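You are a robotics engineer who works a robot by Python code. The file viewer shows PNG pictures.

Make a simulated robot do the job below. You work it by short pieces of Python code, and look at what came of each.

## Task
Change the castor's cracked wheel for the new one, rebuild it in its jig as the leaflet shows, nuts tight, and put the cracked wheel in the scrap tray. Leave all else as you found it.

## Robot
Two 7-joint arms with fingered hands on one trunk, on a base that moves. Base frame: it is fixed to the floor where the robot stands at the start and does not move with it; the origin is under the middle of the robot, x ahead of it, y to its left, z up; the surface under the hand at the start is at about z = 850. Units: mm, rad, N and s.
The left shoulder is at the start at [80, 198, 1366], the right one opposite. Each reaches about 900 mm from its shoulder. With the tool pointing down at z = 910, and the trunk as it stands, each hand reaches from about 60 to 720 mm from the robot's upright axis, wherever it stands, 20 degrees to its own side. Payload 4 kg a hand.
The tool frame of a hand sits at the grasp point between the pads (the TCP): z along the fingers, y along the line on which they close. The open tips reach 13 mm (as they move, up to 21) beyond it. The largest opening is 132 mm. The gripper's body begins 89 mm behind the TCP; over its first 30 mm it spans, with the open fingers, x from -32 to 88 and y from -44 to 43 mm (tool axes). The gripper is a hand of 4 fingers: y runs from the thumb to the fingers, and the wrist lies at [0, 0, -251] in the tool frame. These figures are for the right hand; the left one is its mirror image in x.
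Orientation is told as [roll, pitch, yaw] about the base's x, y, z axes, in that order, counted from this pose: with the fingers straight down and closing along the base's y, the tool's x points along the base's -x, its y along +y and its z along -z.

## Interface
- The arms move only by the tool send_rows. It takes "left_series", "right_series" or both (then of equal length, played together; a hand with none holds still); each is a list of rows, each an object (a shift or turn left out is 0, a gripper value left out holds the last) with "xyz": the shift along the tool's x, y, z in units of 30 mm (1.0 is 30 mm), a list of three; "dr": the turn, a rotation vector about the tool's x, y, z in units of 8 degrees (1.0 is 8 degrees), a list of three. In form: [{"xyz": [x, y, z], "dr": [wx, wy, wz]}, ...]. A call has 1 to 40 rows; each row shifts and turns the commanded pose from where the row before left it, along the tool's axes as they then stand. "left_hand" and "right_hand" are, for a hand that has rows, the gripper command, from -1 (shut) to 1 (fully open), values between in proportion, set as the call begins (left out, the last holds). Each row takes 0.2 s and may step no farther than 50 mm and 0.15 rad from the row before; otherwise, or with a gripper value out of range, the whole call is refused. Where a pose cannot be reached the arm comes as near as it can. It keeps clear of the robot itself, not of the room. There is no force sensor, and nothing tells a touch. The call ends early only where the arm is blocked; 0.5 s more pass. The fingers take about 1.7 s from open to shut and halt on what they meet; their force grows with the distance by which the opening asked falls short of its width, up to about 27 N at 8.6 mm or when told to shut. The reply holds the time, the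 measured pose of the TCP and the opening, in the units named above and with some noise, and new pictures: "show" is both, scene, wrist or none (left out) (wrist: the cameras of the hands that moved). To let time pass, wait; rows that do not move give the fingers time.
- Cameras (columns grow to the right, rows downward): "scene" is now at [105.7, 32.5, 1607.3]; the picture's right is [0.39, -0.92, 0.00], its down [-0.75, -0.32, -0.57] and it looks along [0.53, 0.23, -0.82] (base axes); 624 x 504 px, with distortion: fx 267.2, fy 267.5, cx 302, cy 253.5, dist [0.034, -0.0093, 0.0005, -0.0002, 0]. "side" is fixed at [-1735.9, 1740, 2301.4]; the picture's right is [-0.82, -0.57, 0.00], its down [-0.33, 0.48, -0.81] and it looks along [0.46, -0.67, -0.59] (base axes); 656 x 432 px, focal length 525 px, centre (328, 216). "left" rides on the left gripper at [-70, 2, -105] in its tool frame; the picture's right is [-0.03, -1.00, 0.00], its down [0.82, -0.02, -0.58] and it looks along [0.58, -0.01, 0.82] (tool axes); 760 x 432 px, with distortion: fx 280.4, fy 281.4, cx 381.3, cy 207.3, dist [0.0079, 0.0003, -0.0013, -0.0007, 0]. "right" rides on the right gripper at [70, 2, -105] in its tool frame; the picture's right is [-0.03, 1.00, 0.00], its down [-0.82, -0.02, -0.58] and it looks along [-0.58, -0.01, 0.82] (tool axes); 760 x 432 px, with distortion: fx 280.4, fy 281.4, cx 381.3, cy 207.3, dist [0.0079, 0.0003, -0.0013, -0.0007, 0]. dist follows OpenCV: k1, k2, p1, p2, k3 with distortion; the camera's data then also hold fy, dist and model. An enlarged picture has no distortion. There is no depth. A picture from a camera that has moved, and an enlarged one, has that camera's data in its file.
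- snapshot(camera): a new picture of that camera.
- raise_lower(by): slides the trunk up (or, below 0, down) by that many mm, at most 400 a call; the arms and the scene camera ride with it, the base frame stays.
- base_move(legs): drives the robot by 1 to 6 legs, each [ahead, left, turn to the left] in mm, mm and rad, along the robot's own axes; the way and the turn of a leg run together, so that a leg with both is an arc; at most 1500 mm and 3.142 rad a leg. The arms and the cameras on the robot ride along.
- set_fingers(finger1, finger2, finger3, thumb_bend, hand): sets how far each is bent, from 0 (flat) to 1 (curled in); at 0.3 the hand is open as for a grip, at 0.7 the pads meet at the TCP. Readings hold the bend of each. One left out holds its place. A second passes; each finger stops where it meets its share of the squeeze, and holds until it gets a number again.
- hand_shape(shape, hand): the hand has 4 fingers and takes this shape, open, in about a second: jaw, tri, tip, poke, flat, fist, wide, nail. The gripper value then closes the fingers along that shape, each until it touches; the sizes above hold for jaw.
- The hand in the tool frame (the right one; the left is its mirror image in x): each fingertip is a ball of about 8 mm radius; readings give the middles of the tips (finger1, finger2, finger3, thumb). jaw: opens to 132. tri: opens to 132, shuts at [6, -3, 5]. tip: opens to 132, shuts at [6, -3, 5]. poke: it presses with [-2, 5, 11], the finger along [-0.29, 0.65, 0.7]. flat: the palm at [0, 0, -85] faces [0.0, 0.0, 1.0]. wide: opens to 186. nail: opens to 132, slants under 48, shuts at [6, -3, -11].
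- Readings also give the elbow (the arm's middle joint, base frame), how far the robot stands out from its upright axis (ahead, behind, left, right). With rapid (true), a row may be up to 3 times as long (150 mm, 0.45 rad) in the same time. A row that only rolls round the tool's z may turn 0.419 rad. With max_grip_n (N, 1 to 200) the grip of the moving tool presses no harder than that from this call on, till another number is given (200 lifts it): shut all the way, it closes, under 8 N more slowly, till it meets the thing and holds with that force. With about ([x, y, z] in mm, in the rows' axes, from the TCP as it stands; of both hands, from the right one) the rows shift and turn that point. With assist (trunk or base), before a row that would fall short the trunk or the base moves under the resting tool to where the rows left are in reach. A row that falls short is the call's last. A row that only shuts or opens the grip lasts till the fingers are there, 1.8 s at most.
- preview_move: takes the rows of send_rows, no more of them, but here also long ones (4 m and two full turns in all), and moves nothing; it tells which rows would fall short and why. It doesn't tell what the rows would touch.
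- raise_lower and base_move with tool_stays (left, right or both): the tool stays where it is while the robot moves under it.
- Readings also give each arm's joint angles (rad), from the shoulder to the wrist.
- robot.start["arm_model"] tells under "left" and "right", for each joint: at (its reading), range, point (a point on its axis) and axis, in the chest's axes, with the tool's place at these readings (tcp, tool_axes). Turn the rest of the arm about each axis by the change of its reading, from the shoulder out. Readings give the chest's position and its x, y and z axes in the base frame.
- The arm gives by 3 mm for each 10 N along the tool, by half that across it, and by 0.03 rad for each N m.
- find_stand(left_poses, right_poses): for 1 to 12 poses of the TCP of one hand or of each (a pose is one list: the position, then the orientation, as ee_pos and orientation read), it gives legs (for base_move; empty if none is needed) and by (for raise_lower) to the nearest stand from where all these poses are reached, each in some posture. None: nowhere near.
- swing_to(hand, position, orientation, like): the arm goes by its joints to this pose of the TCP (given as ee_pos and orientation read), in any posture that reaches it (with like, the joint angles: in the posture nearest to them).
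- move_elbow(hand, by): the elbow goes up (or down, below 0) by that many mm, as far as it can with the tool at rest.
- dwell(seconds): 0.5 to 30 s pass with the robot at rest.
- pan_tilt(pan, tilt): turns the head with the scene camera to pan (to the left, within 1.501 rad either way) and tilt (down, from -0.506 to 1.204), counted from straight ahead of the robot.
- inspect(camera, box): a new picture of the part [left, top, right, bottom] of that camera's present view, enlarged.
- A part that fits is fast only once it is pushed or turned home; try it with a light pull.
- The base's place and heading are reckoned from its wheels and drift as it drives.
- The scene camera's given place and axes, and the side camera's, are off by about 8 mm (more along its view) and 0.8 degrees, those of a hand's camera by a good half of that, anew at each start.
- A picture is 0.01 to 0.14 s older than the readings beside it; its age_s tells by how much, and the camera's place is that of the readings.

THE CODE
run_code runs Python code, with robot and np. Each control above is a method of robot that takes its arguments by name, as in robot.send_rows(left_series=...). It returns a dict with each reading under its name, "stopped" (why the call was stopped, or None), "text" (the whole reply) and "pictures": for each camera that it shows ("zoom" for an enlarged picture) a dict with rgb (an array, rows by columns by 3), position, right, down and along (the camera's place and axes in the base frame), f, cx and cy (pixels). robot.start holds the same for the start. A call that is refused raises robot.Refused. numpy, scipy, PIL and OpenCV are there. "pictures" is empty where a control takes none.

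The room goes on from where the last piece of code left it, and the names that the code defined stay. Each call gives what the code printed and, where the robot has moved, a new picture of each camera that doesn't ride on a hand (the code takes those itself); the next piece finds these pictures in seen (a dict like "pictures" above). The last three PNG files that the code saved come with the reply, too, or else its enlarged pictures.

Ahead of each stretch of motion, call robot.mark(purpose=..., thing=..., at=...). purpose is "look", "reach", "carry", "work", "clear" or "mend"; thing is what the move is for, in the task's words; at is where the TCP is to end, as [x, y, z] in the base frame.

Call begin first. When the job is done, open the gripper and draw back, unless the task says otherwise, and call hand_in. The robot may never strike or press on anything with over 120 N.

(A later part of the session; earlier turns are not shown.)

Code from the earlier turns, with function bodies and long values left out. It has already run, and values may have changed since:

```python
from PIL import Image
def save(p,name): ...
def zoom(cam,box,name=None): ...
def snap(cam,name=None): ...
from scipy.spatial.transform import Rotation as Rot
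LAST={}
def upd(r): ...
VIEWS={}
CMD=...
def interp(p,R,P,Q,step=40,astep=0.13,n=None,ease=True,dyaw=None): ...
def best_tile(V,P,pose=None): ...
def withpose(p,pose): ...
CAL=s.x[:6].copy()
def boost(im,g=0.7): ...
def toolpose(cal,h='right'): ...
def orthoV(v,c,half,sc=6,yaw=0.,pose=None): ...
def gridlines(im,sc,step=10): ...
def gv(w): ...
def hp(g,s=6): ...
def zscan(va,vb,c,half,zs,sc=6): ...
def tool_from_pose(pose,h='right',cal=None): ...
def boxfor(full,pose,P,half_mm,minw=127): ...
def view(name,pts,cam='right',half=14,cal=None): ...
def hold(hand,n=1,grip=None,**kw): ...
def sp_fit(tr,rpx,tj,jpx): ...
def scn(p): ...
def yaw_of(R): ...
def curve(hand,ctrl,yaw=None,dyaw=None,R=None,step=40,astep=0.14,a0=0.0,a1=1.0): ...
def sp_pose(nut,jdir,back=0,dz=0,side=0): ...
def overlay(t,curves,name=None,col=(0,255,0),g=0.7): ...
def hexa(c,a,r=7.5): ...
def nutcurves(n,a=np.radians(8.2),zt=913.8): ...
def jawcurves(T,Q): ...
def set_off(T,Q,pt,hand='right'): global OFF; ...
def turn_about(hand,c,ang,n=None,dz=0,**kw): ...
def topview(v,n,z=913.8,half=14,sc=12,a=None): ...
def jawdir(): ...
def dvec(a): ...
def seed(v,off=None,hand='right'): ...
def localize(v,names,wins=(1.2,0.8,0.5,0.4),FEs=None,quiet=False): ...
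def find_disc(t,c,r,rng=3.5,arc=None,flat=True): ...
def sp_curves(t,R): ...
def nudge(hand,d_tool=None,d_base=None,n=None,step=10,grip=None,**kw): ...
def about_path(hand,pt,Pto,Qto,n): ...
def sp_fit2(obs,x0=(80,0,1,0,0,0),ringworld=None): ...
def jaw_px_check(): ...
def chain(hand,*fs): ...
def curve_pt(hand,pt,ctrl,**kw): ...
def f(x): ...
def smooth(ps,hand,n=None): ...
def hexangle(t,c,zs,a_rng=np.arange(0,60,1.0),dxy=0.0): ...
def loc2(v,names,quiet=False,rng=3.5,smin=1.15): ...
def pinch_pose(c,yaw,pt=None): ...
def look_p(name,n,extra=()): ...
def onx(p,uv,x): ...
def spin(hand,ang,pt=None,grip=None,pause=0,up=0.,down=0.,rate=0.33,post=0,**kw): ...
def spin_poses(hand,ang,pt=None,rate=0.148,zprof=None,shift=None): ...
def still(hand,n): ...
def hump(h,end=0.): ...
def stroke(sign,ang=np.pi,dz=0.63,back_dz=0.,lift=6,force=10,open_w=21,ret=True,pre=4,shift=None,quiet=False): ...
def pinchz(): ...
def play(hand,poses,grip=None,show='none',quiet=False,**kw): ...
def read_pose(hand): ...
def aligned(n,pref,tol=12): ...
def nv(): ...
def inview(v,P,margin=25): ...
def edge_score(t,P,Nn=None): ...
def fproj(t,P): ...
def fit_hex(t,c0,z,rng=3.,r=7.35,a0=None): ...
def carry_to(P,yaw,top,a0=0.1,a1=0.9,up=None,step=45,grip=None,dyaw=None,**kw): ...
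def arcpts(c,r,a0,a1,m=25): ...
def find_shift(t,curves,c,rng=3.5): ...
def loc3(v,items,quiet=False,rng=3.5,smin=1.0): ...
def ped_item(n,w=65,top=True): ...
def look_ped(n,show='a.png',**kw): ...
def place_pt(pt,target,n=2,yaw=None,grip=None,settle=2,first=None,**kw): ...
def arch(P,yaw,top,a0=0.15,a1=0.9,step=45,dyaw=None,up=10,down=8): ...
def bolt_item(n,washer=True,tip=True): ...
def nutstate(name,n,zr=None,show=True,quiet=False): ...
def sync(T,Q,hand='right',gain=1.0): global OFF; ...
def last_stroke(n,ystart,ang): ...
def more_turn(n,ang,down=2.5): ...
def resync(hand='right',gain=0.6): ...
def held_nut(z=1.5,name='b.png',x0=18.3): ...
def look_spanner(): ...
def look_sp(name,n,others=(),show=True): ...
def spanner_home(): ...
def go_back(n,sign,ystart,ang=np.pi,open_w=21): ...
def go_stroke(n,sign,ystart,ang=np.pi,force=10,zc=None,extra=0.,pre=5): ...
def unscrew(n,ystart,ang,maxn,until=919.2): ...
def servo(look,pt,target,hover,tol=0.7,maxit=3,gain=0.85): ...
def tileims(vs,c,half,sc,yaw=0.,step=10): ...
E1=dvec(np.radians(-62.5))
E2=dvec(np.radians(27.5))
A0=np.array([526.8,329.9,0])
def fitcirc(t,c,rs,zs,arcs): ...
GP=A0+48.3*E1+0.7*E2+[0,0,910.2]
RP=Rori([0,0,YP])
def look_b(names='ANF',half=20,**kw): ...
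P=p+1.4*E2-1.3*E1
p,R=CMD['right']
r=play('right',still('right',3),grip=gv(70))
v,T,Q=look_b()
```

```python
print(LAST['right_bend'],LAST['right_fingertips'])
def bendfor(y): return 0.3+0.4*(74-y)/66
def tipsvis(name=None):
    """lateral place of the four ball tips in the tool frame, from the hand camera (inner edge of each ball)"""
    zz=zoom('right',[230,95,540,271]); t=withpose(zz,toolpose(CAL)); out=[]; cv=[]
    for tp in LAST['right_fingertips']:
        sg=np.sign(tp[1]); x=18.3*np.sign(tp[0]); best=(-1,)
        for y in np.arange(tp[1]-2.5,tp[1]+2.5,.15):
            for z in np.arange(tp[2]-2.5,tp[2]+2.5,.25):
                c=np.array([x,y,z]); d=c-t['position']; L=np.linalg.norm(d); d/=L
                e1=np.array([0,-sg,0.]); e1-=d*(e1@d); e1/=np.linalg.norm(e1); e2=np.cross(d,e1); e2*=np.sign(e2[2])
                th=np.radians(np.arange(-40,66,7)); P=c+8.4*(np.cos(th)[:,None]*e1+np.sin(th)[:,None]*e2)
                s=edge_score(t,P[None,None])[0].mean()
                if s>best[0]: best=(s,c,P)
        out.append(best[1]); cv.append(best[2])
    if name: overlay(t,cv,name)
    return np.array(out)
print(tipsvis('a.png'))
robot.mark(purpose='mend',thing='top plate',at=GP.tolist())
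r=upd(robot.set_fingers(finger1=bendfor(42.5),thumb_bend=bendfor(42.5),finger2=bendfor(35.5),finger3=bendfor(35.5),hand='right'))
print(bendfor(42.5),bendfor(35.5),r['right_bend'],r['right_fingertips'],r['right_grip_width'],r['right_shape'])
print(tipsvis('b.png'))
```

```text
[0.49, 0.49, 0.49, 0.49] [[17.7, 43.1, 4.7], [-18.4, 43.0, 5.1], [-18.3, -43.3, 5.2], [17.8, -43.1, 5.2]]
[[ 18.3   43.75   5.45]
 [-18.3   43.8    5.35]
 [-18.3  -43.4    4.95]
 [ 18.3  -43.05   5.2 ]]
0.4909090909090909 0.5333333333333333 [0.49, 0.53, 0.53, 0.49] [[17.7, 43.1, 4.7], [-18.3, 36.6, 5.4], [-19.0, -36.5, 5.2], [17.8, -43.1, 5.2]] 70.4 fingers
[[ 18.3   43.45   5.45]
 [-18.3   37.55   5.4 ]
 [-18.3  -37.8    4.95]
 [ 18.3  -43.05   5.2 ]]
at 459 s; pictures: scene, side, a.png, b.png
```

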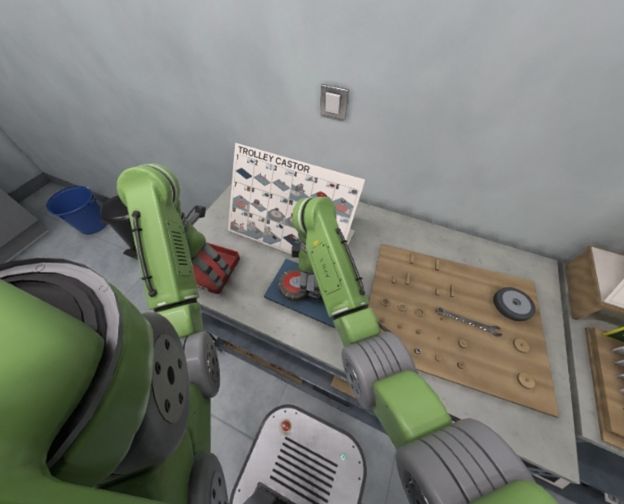

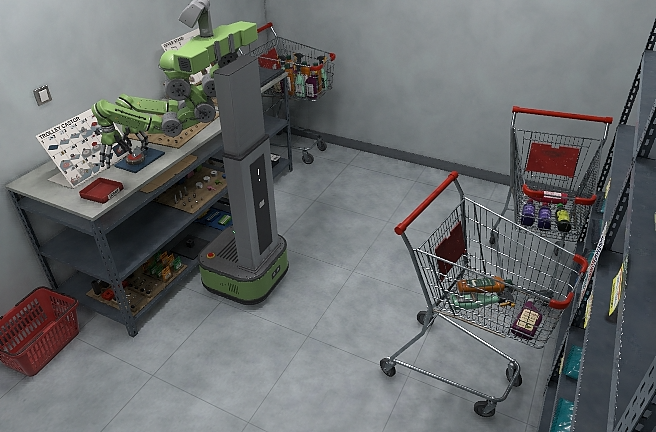

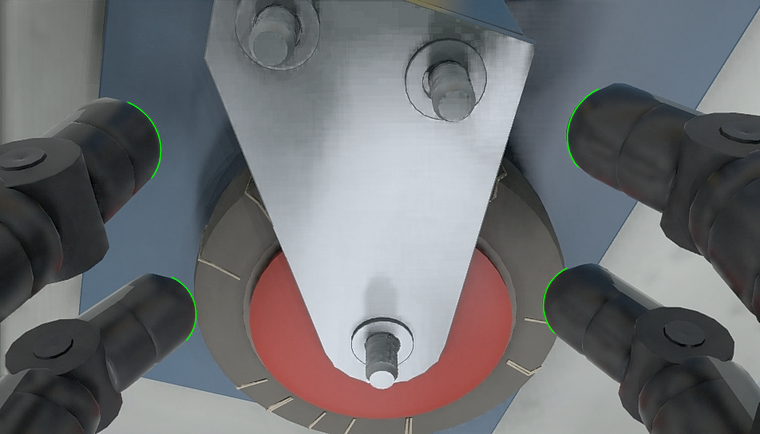

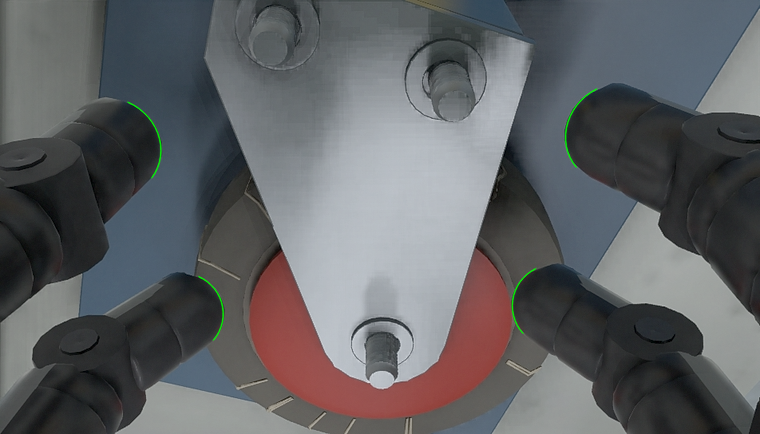

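```python
PL=np.array([[-1.7,-17.0],[74.7,-31.4],[95.2,24.3],[74.0,31.6],[-3.1,13.8]])
def plate_edges(o,R,poly=None):
    poly=PL if poly is None else poly
    V=o+np.c_[poly,np.zeros(len(poly))]@R.T; s=np.linspace(0.06,0.94,16)[:,None]
    return np.stack([V[i]*(1-s)+V[i+1]*s for i in range(4)])
RPL=np.c_[E1,E2,[0,0,1]]
def tile_score(v,E,pose):
    tot=[]
    for e in E:
        t=best_tile(VIEWS[v],e.mean(0),pose); tot.append(edge_score(t,e[None])[0])
    return np.array(tot)
def plate_fit(t,o,R,free=(0,1,5),rng=2.0):
    from scipy.optimize import minimize
    def mk(x):
        D=np.zeros(6); D[list(free)]=x; c=np.array([45.,0,0]); R2=R@Rot.from_rotvec(D[3:]/40).as_matrix()
        return o+R@c+R@D[:3]-R2@c,R2
    f=lambda x:-edge_score(t,plate_edges(*mk(x))).mean()
    rs=np.random.RandomState(0); X=rs.uniform(-rng,rng,(1500,len(free))); X[:,2:]*=0.5; sc=np.array([f(x) for x in X]); best=None
    for k in np.argsort(sc)[:6]:
        m=minimize(f,X[k],method='Nelder-Mead',options=dict(initial_simplex=X[k]+np.vstack([np.zeros(len(free)),0.3*np.eye(len(free))]),xatol=.02,fatol=1e-4))
        if best is None or m.fun<best.fun: best=m
    return (*mk(best.x),-best.fun)
ZB=[250,50,510,310]
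def plate_in_tool(o,R,name=None,**kw):
    t=withpose(zoom('right',ZB),toolpose(CAL)); o2,R2,s=plate_fit(t,o,R,**kw)
    if name: overlay(t,list(plate_edges(o2,R2)),name)
    return o2,R2,s
sync(T,Q,gain=0.85)
GP=A0+49.3*E1-0.55*E2+[0,0,909.4]; RPT=RP@Rot.from_rotvec([0,np.radians(-2.5),0]).as_matrix(); print(RPT[:,0])
robot.mark(purpose='reach',thing='top plate',at=GP.tolist())
ps=interp(*CMD['right'],GP+[0,0,1],RPT,n=4)
r=play('right',ps+[(GP,RPT)]*3)
v,T,Q=look_b(); print(T-GP, np.degrees(yaw_of(Q)))
oT,RT,s=plate_in_tool(Q.T@(A0+[0,0,905.7]-T),Q.T@RPL,'a.png'); tp=tipsvis('b.png')
def gaps(tp,oT,RT):
    q=(tp-oT)@RT; out=[]
    for a in q:
        i=0 if a[1]<0 else 3; d=PL[i+1]-PL[i]; d/=np.linalg.norm(d); n=np.array([d[1],-d[0]]); out.append([a[0],a[1],a[2],(a[:2]-PL[i])@n-8.4])
    return np.array(out)
print(s); print(gaps(tp,oT,RT)); print(tp)
```

```text
[ 0.46 -0.89 -0.04]
t 460.4 r [551.3 287.4 908.8] err [ 2.2  1.5 -0.6] rot [ 2.  4. -3.] w 70.4 j7 -0.41  
w158 TCP [550.66 285.65 909.46] off [ 1.58 -0.27  0.06] bias [ 1.   -4.22 -1.13] res [('bA', 2.7, [-1.5, 0.0]), ('bN', 1.7, [2.8, 0.3]), ('bF', 2.0, [-0.0, -0.6])]
[ 1.58 -0.27  0.06] 117.3557403060124
2.785822803961974
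[[ 68.35 -43.15  -2.94   4.33]
 [ 31.9  -36.11  -0.5    4.16]
 [ 32.65  38.98  -1.66   8.1 ]
 [ 69.31  43.49  -2.19   4.24]]
[[ 18.3   43.75   5.95]
 [-18.3   37.1    5.25]
 [-18.3  -38.     6.2 ]
 [ 18.3  -42.9    4.95]]
at 460 s; pictures: scene, side, a.png, b.png
```

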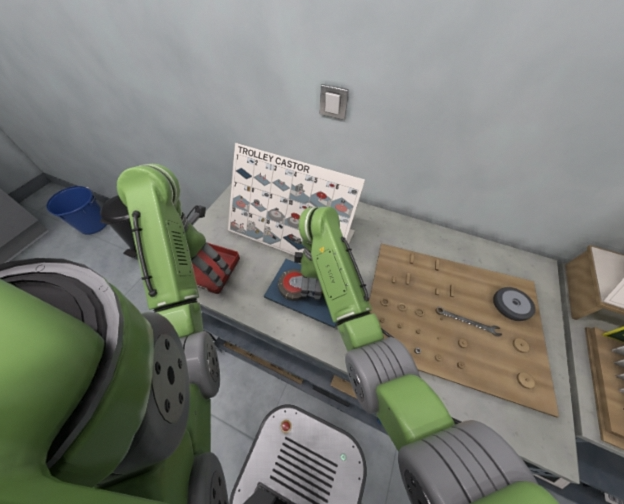

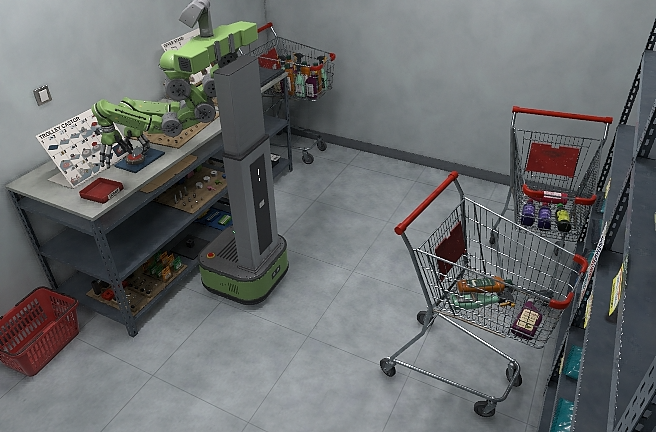

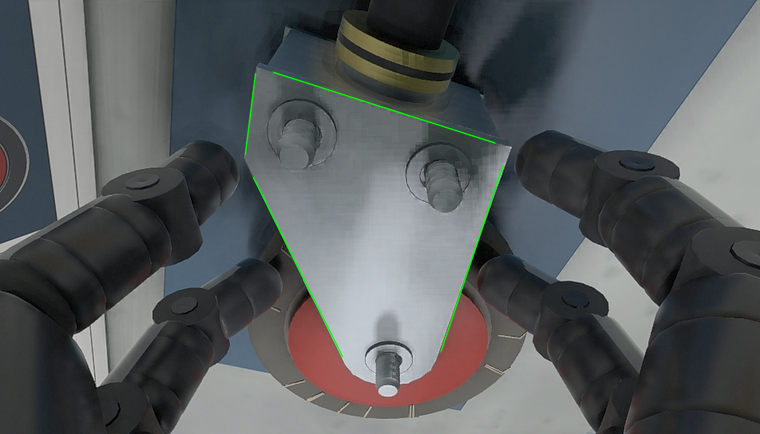

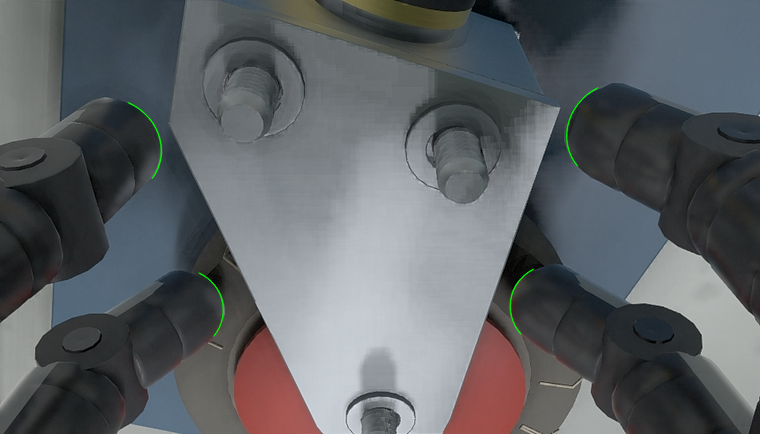

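```python
r=upd(robot.set_fingers(finger1=bendfor(35.3),thumb_bend=bendfor(34.8),finger2=bendfor(29.0),finger3=bendfor(26.2),hand='right'))
print(r['time_s'],r['right_ee_pos'],r['right_orientation'],r['right_bend'],r['right_fingertips'],r['right_grip_width'],r['stopped'])
oT2,RT2,s=plate_in_tool(oT,RT,'a.png',free=(0,1,2,3,4,5),rng=1.5); tp=tipsvis('b.png')
print(s,oT,oT2,Rot.from_matrix(RT.T@RT2).as_rotvec()); print(gaps(tp,oT2,RT2)); print(tp)
```

```text
461.3 [549.3, 289.6, 909.2] [0.003, -0.049, 2.048] [0.52, 0.53, 0.52, 0.52] [[18.2, 37.8, 5.5], [-18.2, 36.3, 5.5], [-17.7, -38.3, 4.9], [18.6, -37.4, 4.9]] 59.7 None
2.859502063309924 [-50.57   1.33   6.2 ] [-50.27   1.15   5.99] [ 0.    0.01 -0.  ]
[[ 68.11 -39.32  -3.17   0.61]
 [ 31.6  -35.66  -1.15   3.77]
 [ 32.35  38.49  -0.75   7.68]
 [ 69.03  38.74   0.45  -0.32]]
[[ 18.3   39.8    6.5 ]
 [-18.3   36.5    6.  ]
 [-18.3  -37.65   5.15]
 [ 18.3  -38.25   2.4 ]]
at 461 s; pictures: scene, side, a.png, b.png
```

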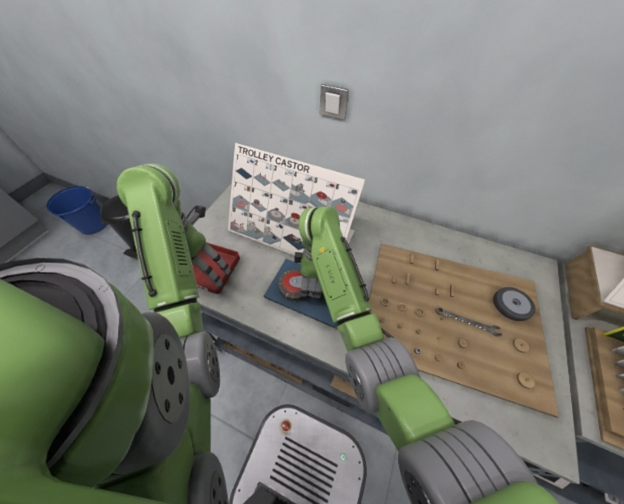

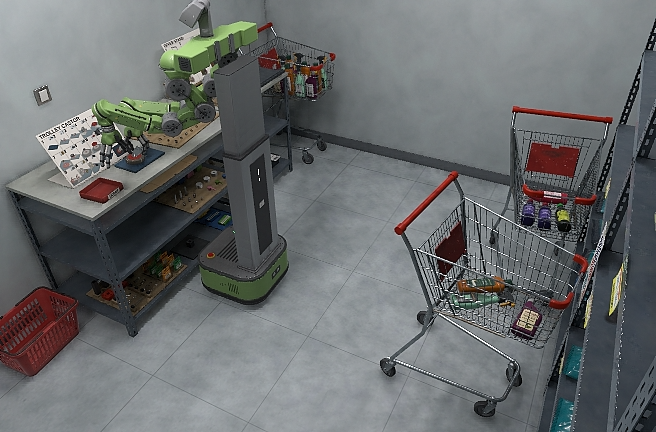

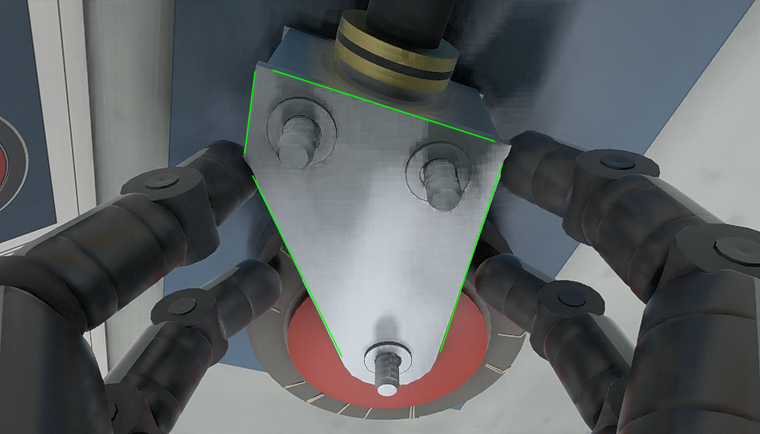

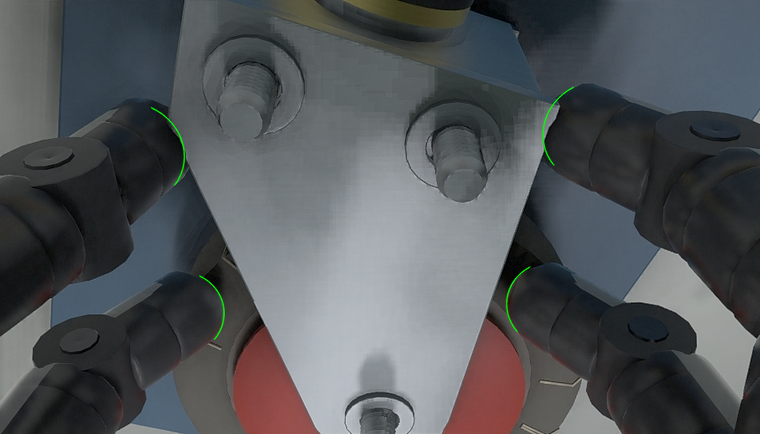

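```python
z=zoom('side',[118,138,160,166],'c.png')
z=zoom('right',[250,170,377,242]); Image.fromarray(boost(z['rgb'],0.5)).save('a.png')
z=zoom('right',[390,170,517,242]); Image.fromarray(boost(z['rgb'],0.5)).save('b.png')
print(r['text'])
```

```text
time_s: 461.3
left_ee_pos: [373.8, 520.7, 1031.5]
left_orientation: [-0.001, 0.002, 0.158]
left_grip_width: 132.0
left_shape: jaw
left_bend: [0.3, 0.3, 0.3, 0.3]
left_fingertips: [[-18.1, 73.6, 4.3], [17.5, 73.8, 5.1], [18.2, -74.6, 5.0], [-17.8, -74.9, 5.3]]
left_joint angles: [0.707, -0.649, 1.677, 1.028, 1.859, 2.848, 2.723]
left_elbow: [185.9, 300.7, 1174.0]
right_ee_pos: [549.3, 289.6, 909.2]
right_orientation: [0.003, -0.049, 2.048]
right_grip_width: 59.7
right_shape: fingers
right_bend: [0.52, 0.53, 0.52, 0.52]
right_fingertips: [[18.2, 37.8, 5.5], [-18.2, 36.3, 5.5], [-17.7, -38.3, 4.9], [18.6, -37.4, 4.9]]
right_joint angles: [-0.716, 0.604, 0.11, 1.105, 2.37, 2.265, -0.412]
right_elbow: [356.1, 45.3, 1125.2]
trunk travel left (down, up): [-773.0, 67.0]
robot x, y, heading: [96.3, 46.6, 0.158]
stands out: [559.0, 275.0, 508.0, 292.0]
chest position: [99.2, 49.4, 1363.8]
chest axes: [[0.9876, 0.1569, -0.0016], [-0.1569, 0.9876, -0.0011], [0.0015, 0.0013, 1.0]]
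head pan, tilt: [0.405, 0.958]
at 461 s; pictures: c.png, a.png, b.png
```

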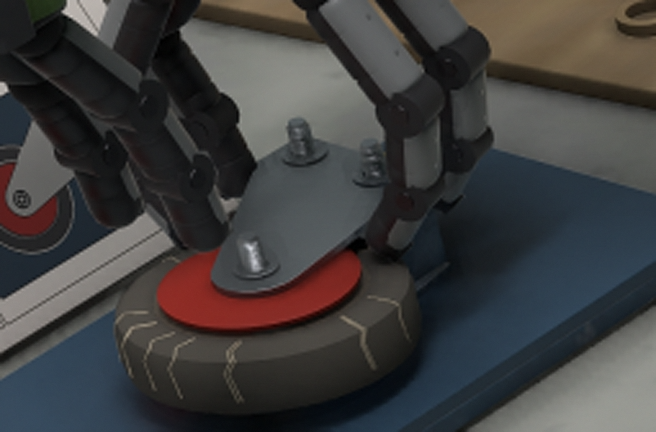

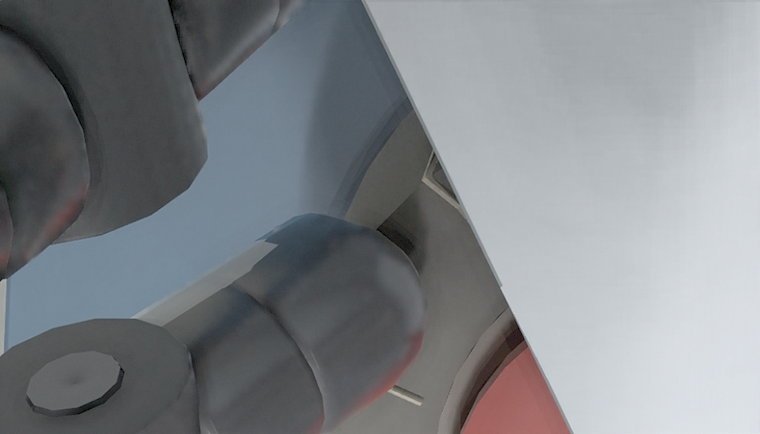

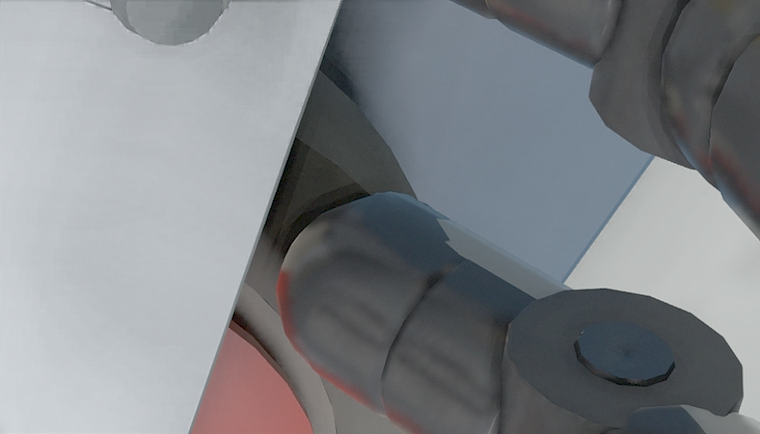

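```python
p,R=CMD['right']; c=p+R@np.array([18.3,0,5.2]); R2=R@Rot.from_rotvec([0,np.radians(3.0),0]).as_matrix(); P2=c-R2@np.array([18.3,0,5.2])
r=play('right',[(P2,R2)]*3)
r=upd(robot.set_fingers(finger2=bendfor(29.0),finger3=bendfor(26.2),hand='right'))
print(r['time_s'],r['right_ee_pos'],r['right_orientation'],r['right_bend'],r['right_fingertips'],r['right_grip_width'],r['stopped'])
Rr=Rot.from_rotvec([0,np.radians(-3.0),0]).as_matrix(); cc=np.array([18.3,0,5.2])
oT3,RT3,s=plate_in_tool(cc+Rr@(oT2-cc),Rr@RT2,'a.png',free=(0,1,2,3,4,5),rng=1.5); tp=tipsvis('b.png')
print(s,oT3,Rot.from_matrix(RT2.T@RT3).as_rotvec()); print(gaps(np.array(r['right_fingertips']),oT3,RT3)); print(tp)
```

```text
t 462.4 r [550.  286.9 909.9] err [1.  0.7 1.5] rot [ 8.  4. -4.] w 58.7 j7 -0.405  
463.7 [548.3, 289.5, 910.3] [-0.002, 0.001, 2.047] [0.52, 0.54, 0.53, 0.52] [[17.8, 37.2, 6.6], [-18.0, 34.5, 5.2], [-18.4, -37.2, 4.8], [17.7, -36.5, 5.0]] 59.5 None
2.8288638759608595 [-48.67   0.85   4.29] [0.01 0.04 0.  ]
[[ 66.04 -37.15  -1.69  -1.14]
 [ 30.27 -34.02  -0.37   2.4 ]
 [ 30.71  37.68  -1.06   7.26]
 [ 66.8   36.56  -1.21  -1.95]]
[[ 18.3   38.15   5.6 ]
 [-18.3   32.75   3.95]
 [-18.3  -36.85   5.3 ]
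 [ 18.3  -37.8    3.5 ]]
at 466 s; pictures: scene, side, a.png, b.png
```

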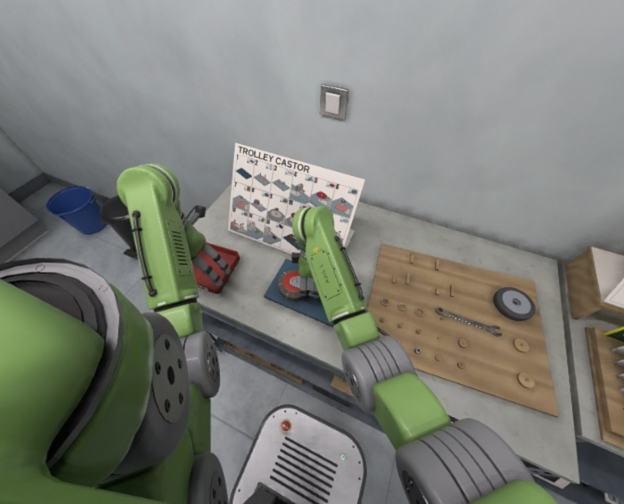

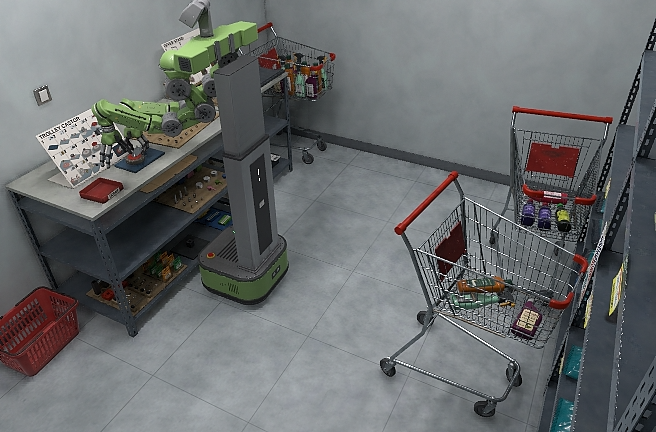

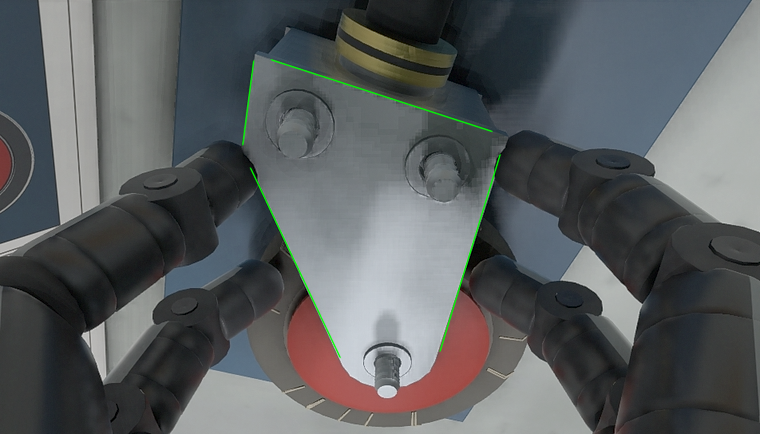

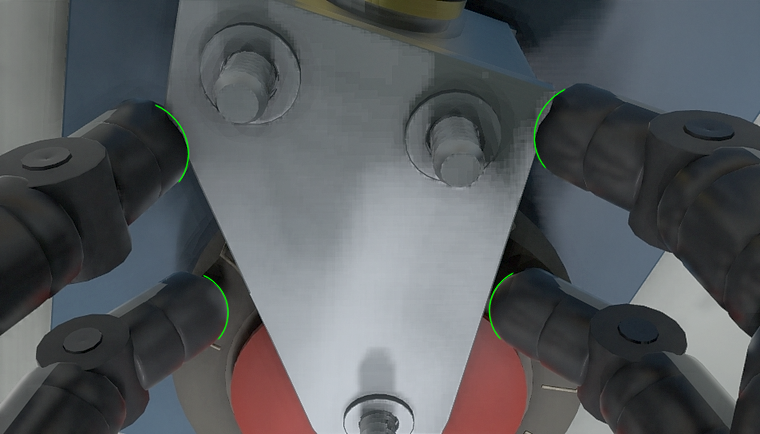

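```python
r=upd(robot.dwell(seconds=0.5))
print(r['time_s'],r['right_ee_pos'],r['right_orientation'],r['right_bend'],r['right_fingertips'],r['right_grip_width'],r['stopped'])
zA=zoom('right',ZB,'a.png'); zB=zoom('right',[230,95,540,271],'b.png'); z=zoom('side',[118,138,160,166],'c.png')
```

```text
467.7 [547.0, 289.6, 908.4] [-0.003, 0.004, 2.047] [0.52, 0.57, 0.53, 0.52] [[17.8, 37.2, 6.6], [-18.2, 29.6, 3.0], [-18.4, -37.2, 4.8], [17.7, -36.5, 5.0]] 59.4 None
at 470 s; pictures: scene, side, a.png, b.png, c.png
```

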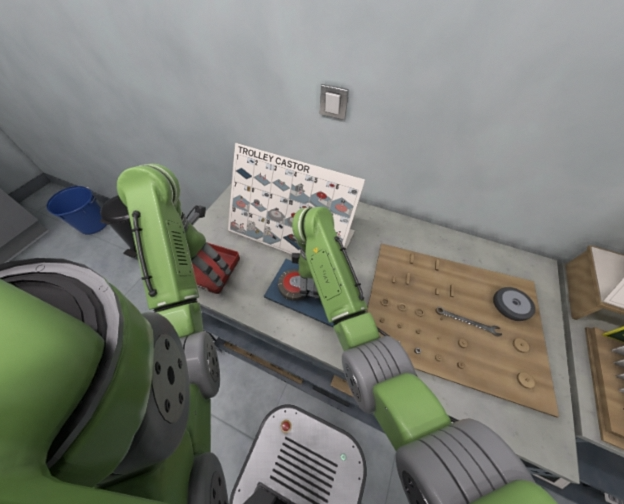

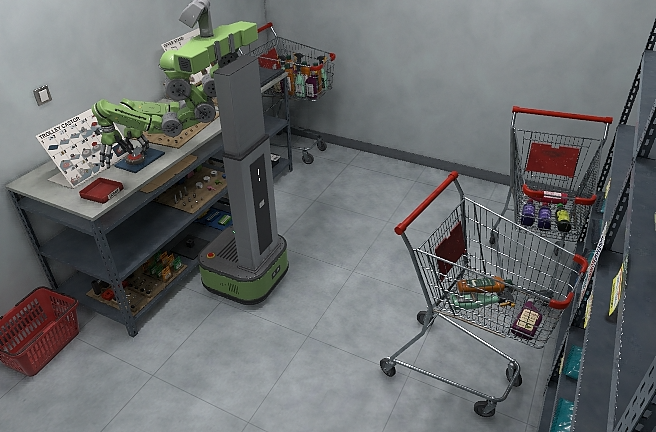

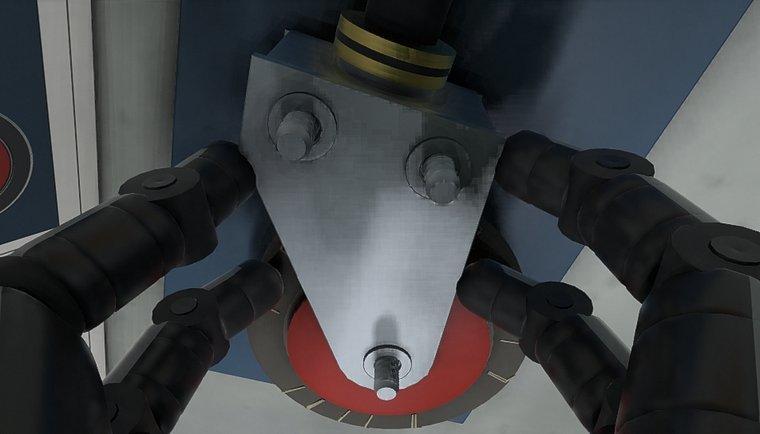

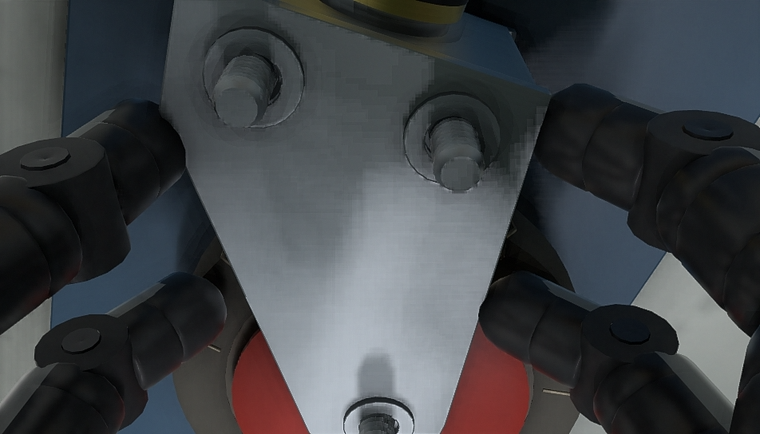

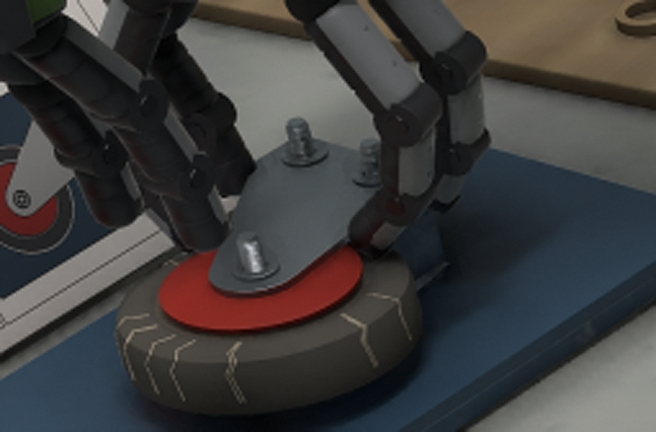

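```python
p,R=CMD['right']
robot.mark(purpose='carry',thing='top plate',at=(p+[0,0,3.5]).tolist())
r=play('right',[(p+[0,0,2],R),(p+[0,0,3.5],R),(p+[0,0,3.5],R)])
print(r['right_fingertips'])
r=upd(robot.set_fingers(finger3=bendfor(26.8),hand='right'))
print(r['time_s'],r['right_ee_pos'],r['right_orientation'],r['right_bend'],r['right_fingertips'],r['right_grip_width'],r['stopped'])
zA=zoom('right',ZB,'a.png'); zB=zoom('right',[230,95,540,271],'b.png'); z=zoom('side',[118,138,160,166],'c.png')
```

```text
t 471.0 r [549.4 288.2 910.5] err [ 0.4  2.  -1.4] rot [ 3.  0. -4.] w 58.6 j7 -0.407  
[[17.8, 37.2, 6.6], [-18.2, 29.6, 3.0], [-17.9, -35.9, 5.2], [17.7, -36.5, 5.0]]
472.1 [547.7, 290.8, 911.0] [0.0, 0.003, 2.048] [0.53, 0.57, 0.55, 0.52] [[18.6, 35.4, 6.1], [-18.2, 29.6, 3.0], [-18.1, -34.1, 5.1], [17.7, -36.5, 5.0]] 57.8 None
at 472 s; pictures: scene, side, a.png, b.png, c.png
```

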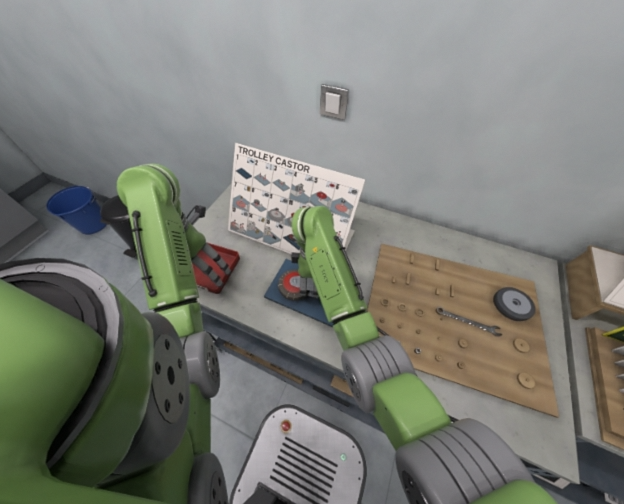

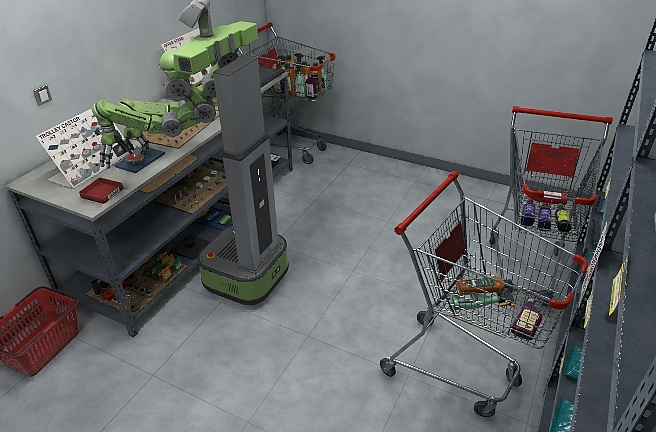

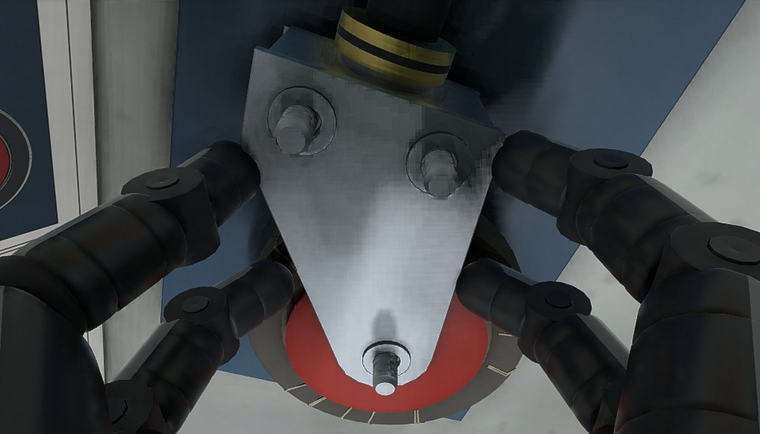

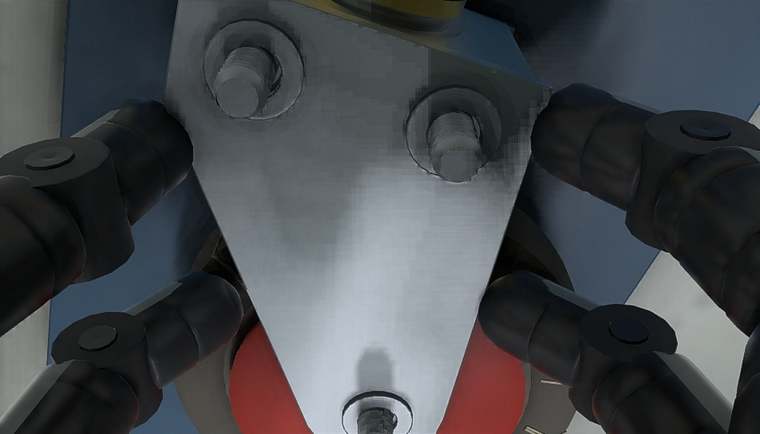

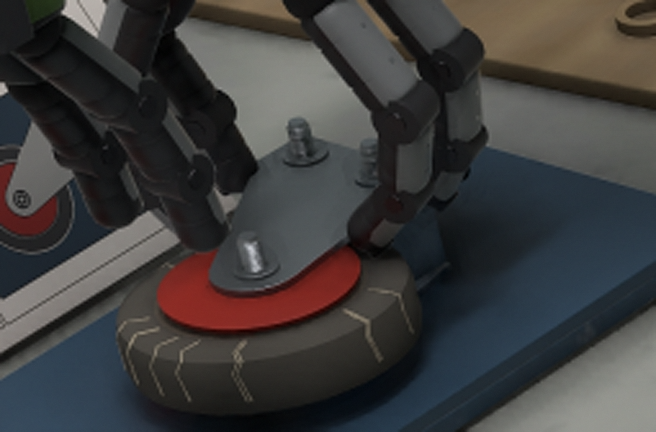

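```python
oT4,RT4,s=plate_in_tool(oT3,RT3,'a.png',free=(0,1,2,3,4,5),rng=1.5); tp=tipsvis('b.png')
print(s,oT4,Rot.from_matrix(RT3.T@RT4).as_rotvec(),RT4[:,2]); print(gaps(tp,oT4,RT4)); print(tp)
z=zoom('right',[300,150,470,246]); Image.fromarray(boost(z['rgb'],0.5)).save('c.png')
```

```text
2.789906099713064 [-47.9   -0.37   4.48] [-0.02  0.01 -0.01] [ 0.01 -0.   -1.  ]
[[ 66.12 -38.07  -0.63  -0.25]
 [ 29.52 -30.99   1.18  -0.43]
 [ 29.68  33.31  -0.57   3.24]
 [ 66.28  36.52   1.34  -1.87]]
[[ 18.3   37.55   5.6 ]
 [-18.3   30.55   3.5 ]
 [-18.3  -33.75   5.35]
 [ 18.3  -37.05   3.75]]
at 472 s; pictures: a.png, b.png, c.png
```

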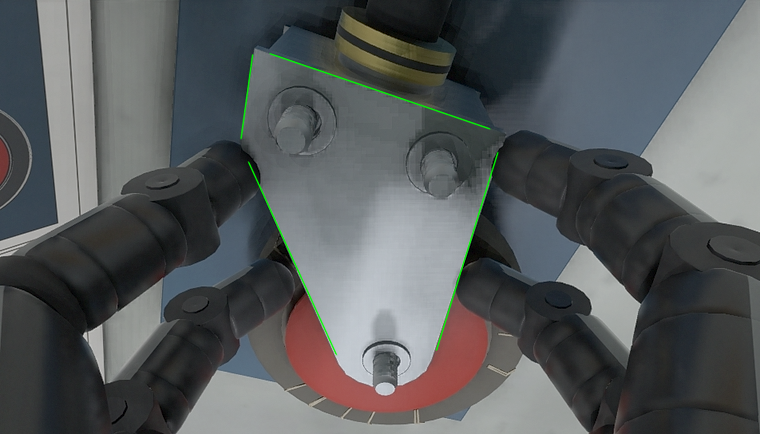

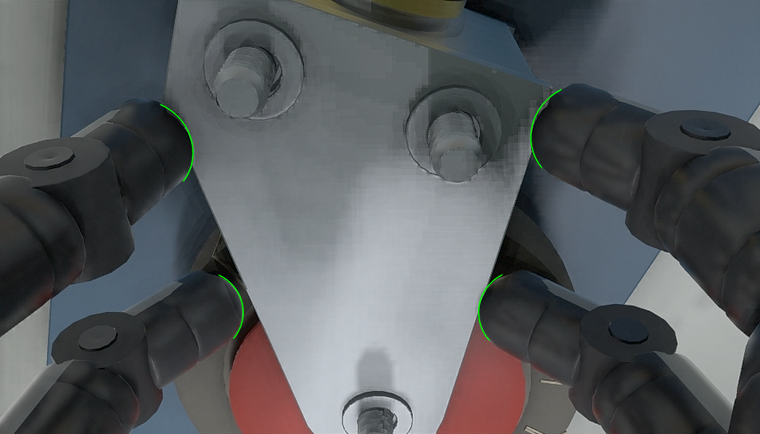

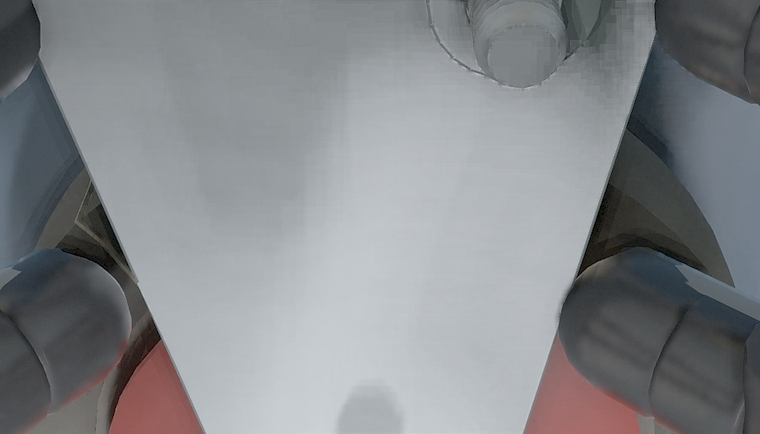

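```python
p,R=CMD['right']
r=play('right',[(p+[0,0,3.0],R)]*3)
print(r['right_fingertips'])
r=upd(robot.set_fingers(finger3=bendfor(26.8),hand='right'))
print(r['time_s'],r['right_ee_pos'],r['right_orientation'],r['right_bend'],r['right_fingertips'],r['right_grip_width'],r['stopped'])
oT5,RT5,s=plate_in_tool(oT4,RT4,'a.png',free=(0,1,2,3,4,5),rng=1.5); tp=tipsvis('b.png')
print(s,oT5,Rot.from_matrix(RT4.T@RT5).as_rotvec(),RT5[:,2]); print(gaps(tp,oT5,RT5)); print(tp)
z=zoom('side',[118,138,160,166],'c.png')
```

```text
t 472.9 r [548.4 289.  912.9] err [-0.6  2.8 -2. ] rot [ 2.  3. -3.] w 58.0 j7 -0.419  
[[18.6, 35.4, 6.1], [-18.2, 29.6, 3.0], [-18.5, -31.4, 4.9], [17.7, -36.5, 5.0]]
473.8 [546.9, 291.5, 913.4] [0.0, 0.005, 2.048] [0.53, 0.57, 0.58, 0.52] [[18.6, 35.4, 6.1], [-18.2, 29.6, 3.0], [-18.0, -28.1, 4.8], [17.7, -36.5, 5.0]] 58.0 None
2.5408050323527407 [-47.08  -0.27   7.  ] [ 0.04 -0.   -0.  ] [ 0.01  0.04 -1.  ]
[[ 65.33 -36.69   4.13  -1.47]
 [ 28.72 -30.67   4.96  -0.6 ]
 [ 28.79  28.38   0.03  -1.37]
 [ 65.38  36.53   1.78  -1.66]]
[[ 18.3   36.5    4.85]
 [-18.3   30.55   3.5 ]
 [-18.3  -28.65   6.05]
 [ 18.3  -36.75   4.25]]
at 474 s; pictures: scene, side, a.png, b.png, c.png
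```

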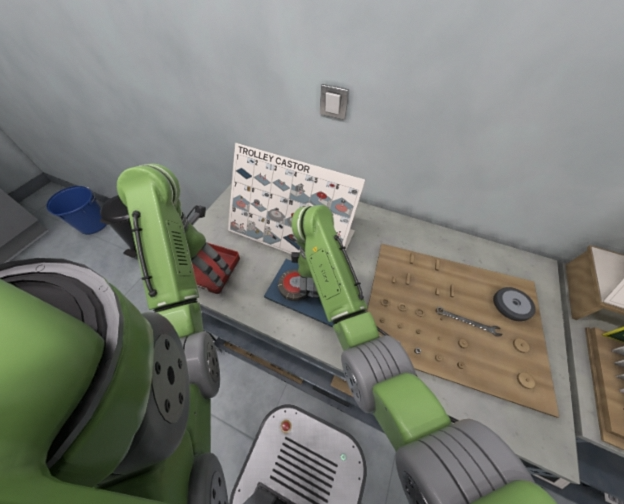

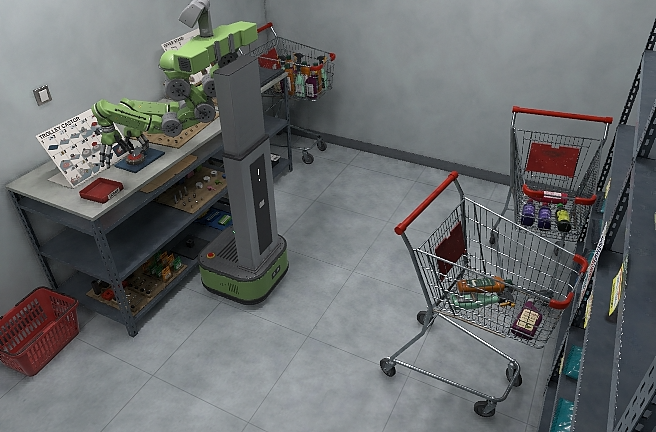

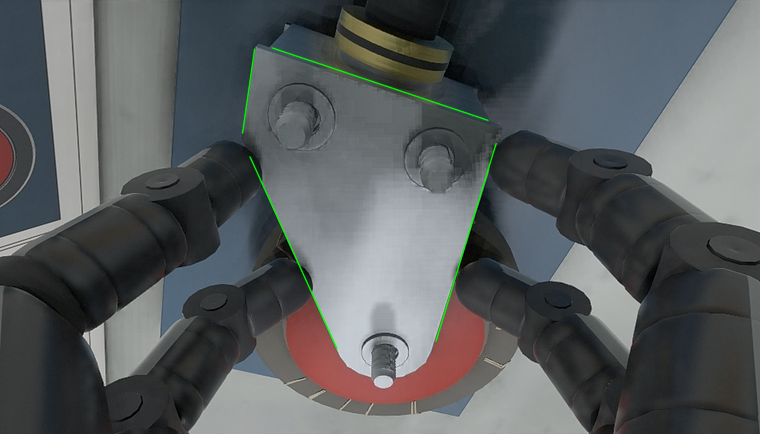

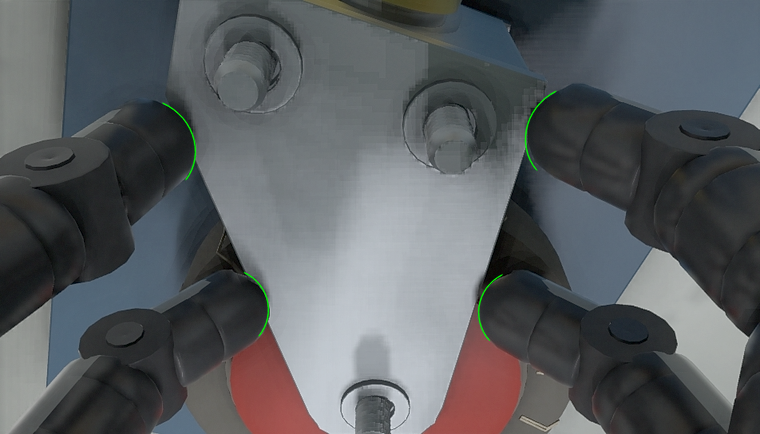

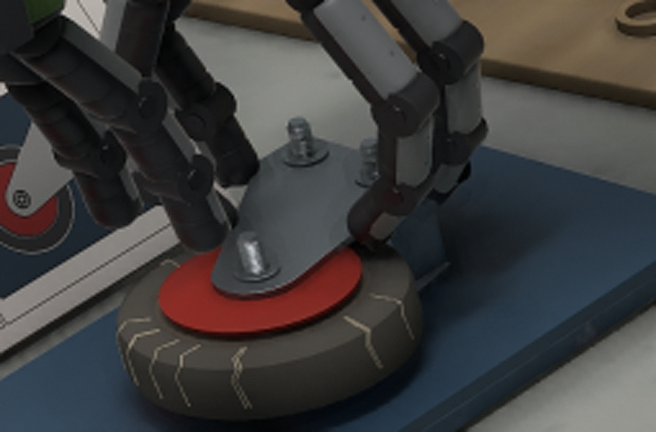

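```python
robot.mark(purpose='mend',thing='top plate',at=[549.,286.,909.])
r=upd(robot.set_fingers(finger1=bendfor(43),thumb_bend=bendfor(43),finger2=bendfor(36),finger3=bendfor(35),hand='right'))
v,T,Q=look_b(); print(T,np.degrees(yaw_of(Q)))
sync(T,Q,gain=0.6)
def plate_pose(z1,z2,e1=31.0,e2=-0.3):
    th=np.arcsin((z1-z2)/36.6); R=RP@Rot.from_rotvec([0,-th,0]).as_matrix()
    return A0+e1*E1+e2*E2+[0,0,z1]-R@np.array([-18.3,0,5.2]),R
P,R=plate_pose(907.7,900.6,e1=31.5)
ps=interp(*CMD['right'],P,R,n=3)
r=play('right',ps+[ps[-1]]*4,max_grip_n=10)
v,T,Q=look_b(); print(T-P,Rot.from_matrix(Q@R.T).as_rotvec())
oT,RT,s=plate_in_tool(Q.T@(A0+[0,0,905.7]-T),Q.T@RPL,'a.png'); tp=tipsvis('b.png')
print(s); print(gaps(tp,oT,RT)); print(tp,r['right_fingertips'])
z=zoom('side',[118,138,160,166],'c.png')
```

```text
w159 TCP [548.88 286.48 913.75] off [-0.07  0.31 -1.19] bias [ 1.35 -3.78 -0.04] res [('bA', 2.8, [1.0, 1.6]), ('bN', 1.7, [-1.9, -5.4]), ('bF', 2.0, [0.5, 0.1])]
[548.88 286.48 913.75] 117.42740492810665
t 476.2 r [549.3 285.7 908.6] err [-0.6  0.7 -0.6] rot [-5. -2. -1.] w 72.9 j7 -0.414  
w160 TCP [550.44 285.17 909.19] off [ 0.6   0.17 -0.06] bias [ 3.09 -2.37  0.42] res [('bA', 2.8, [0.5, 1.2]), ('bN', 2.2, [-1.1, -0.1]), ('bF', 1.9, [0.1, -1.3])]
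[ 0.6   0.17 -0.06] [-0. -0. -0.]
2.9654386144612763
[[ 66.98 -45.1   -5.81   6.49]
 [ 31.18 -36.35   1.83   4.53]
 [ 31.16  36.05   1.73   5.57]
 [ 67.34  44.05  -3.96   5.22]]
[[ 18.3   44.95   5.85]
 [-18.3   36.2    5.15]
 [-18.3  -36.2    5.4 ]
 [ 18.3  -44.2    4.15]] [[18.2, 44.3, 5.1], [-18.6, 36.3, 5.4], [-17.8, -36.4, 5.4], [17.9, -43.8, 5.4]]
at 476 s; pictures: scene, side, a.png, b.png, c.png
```

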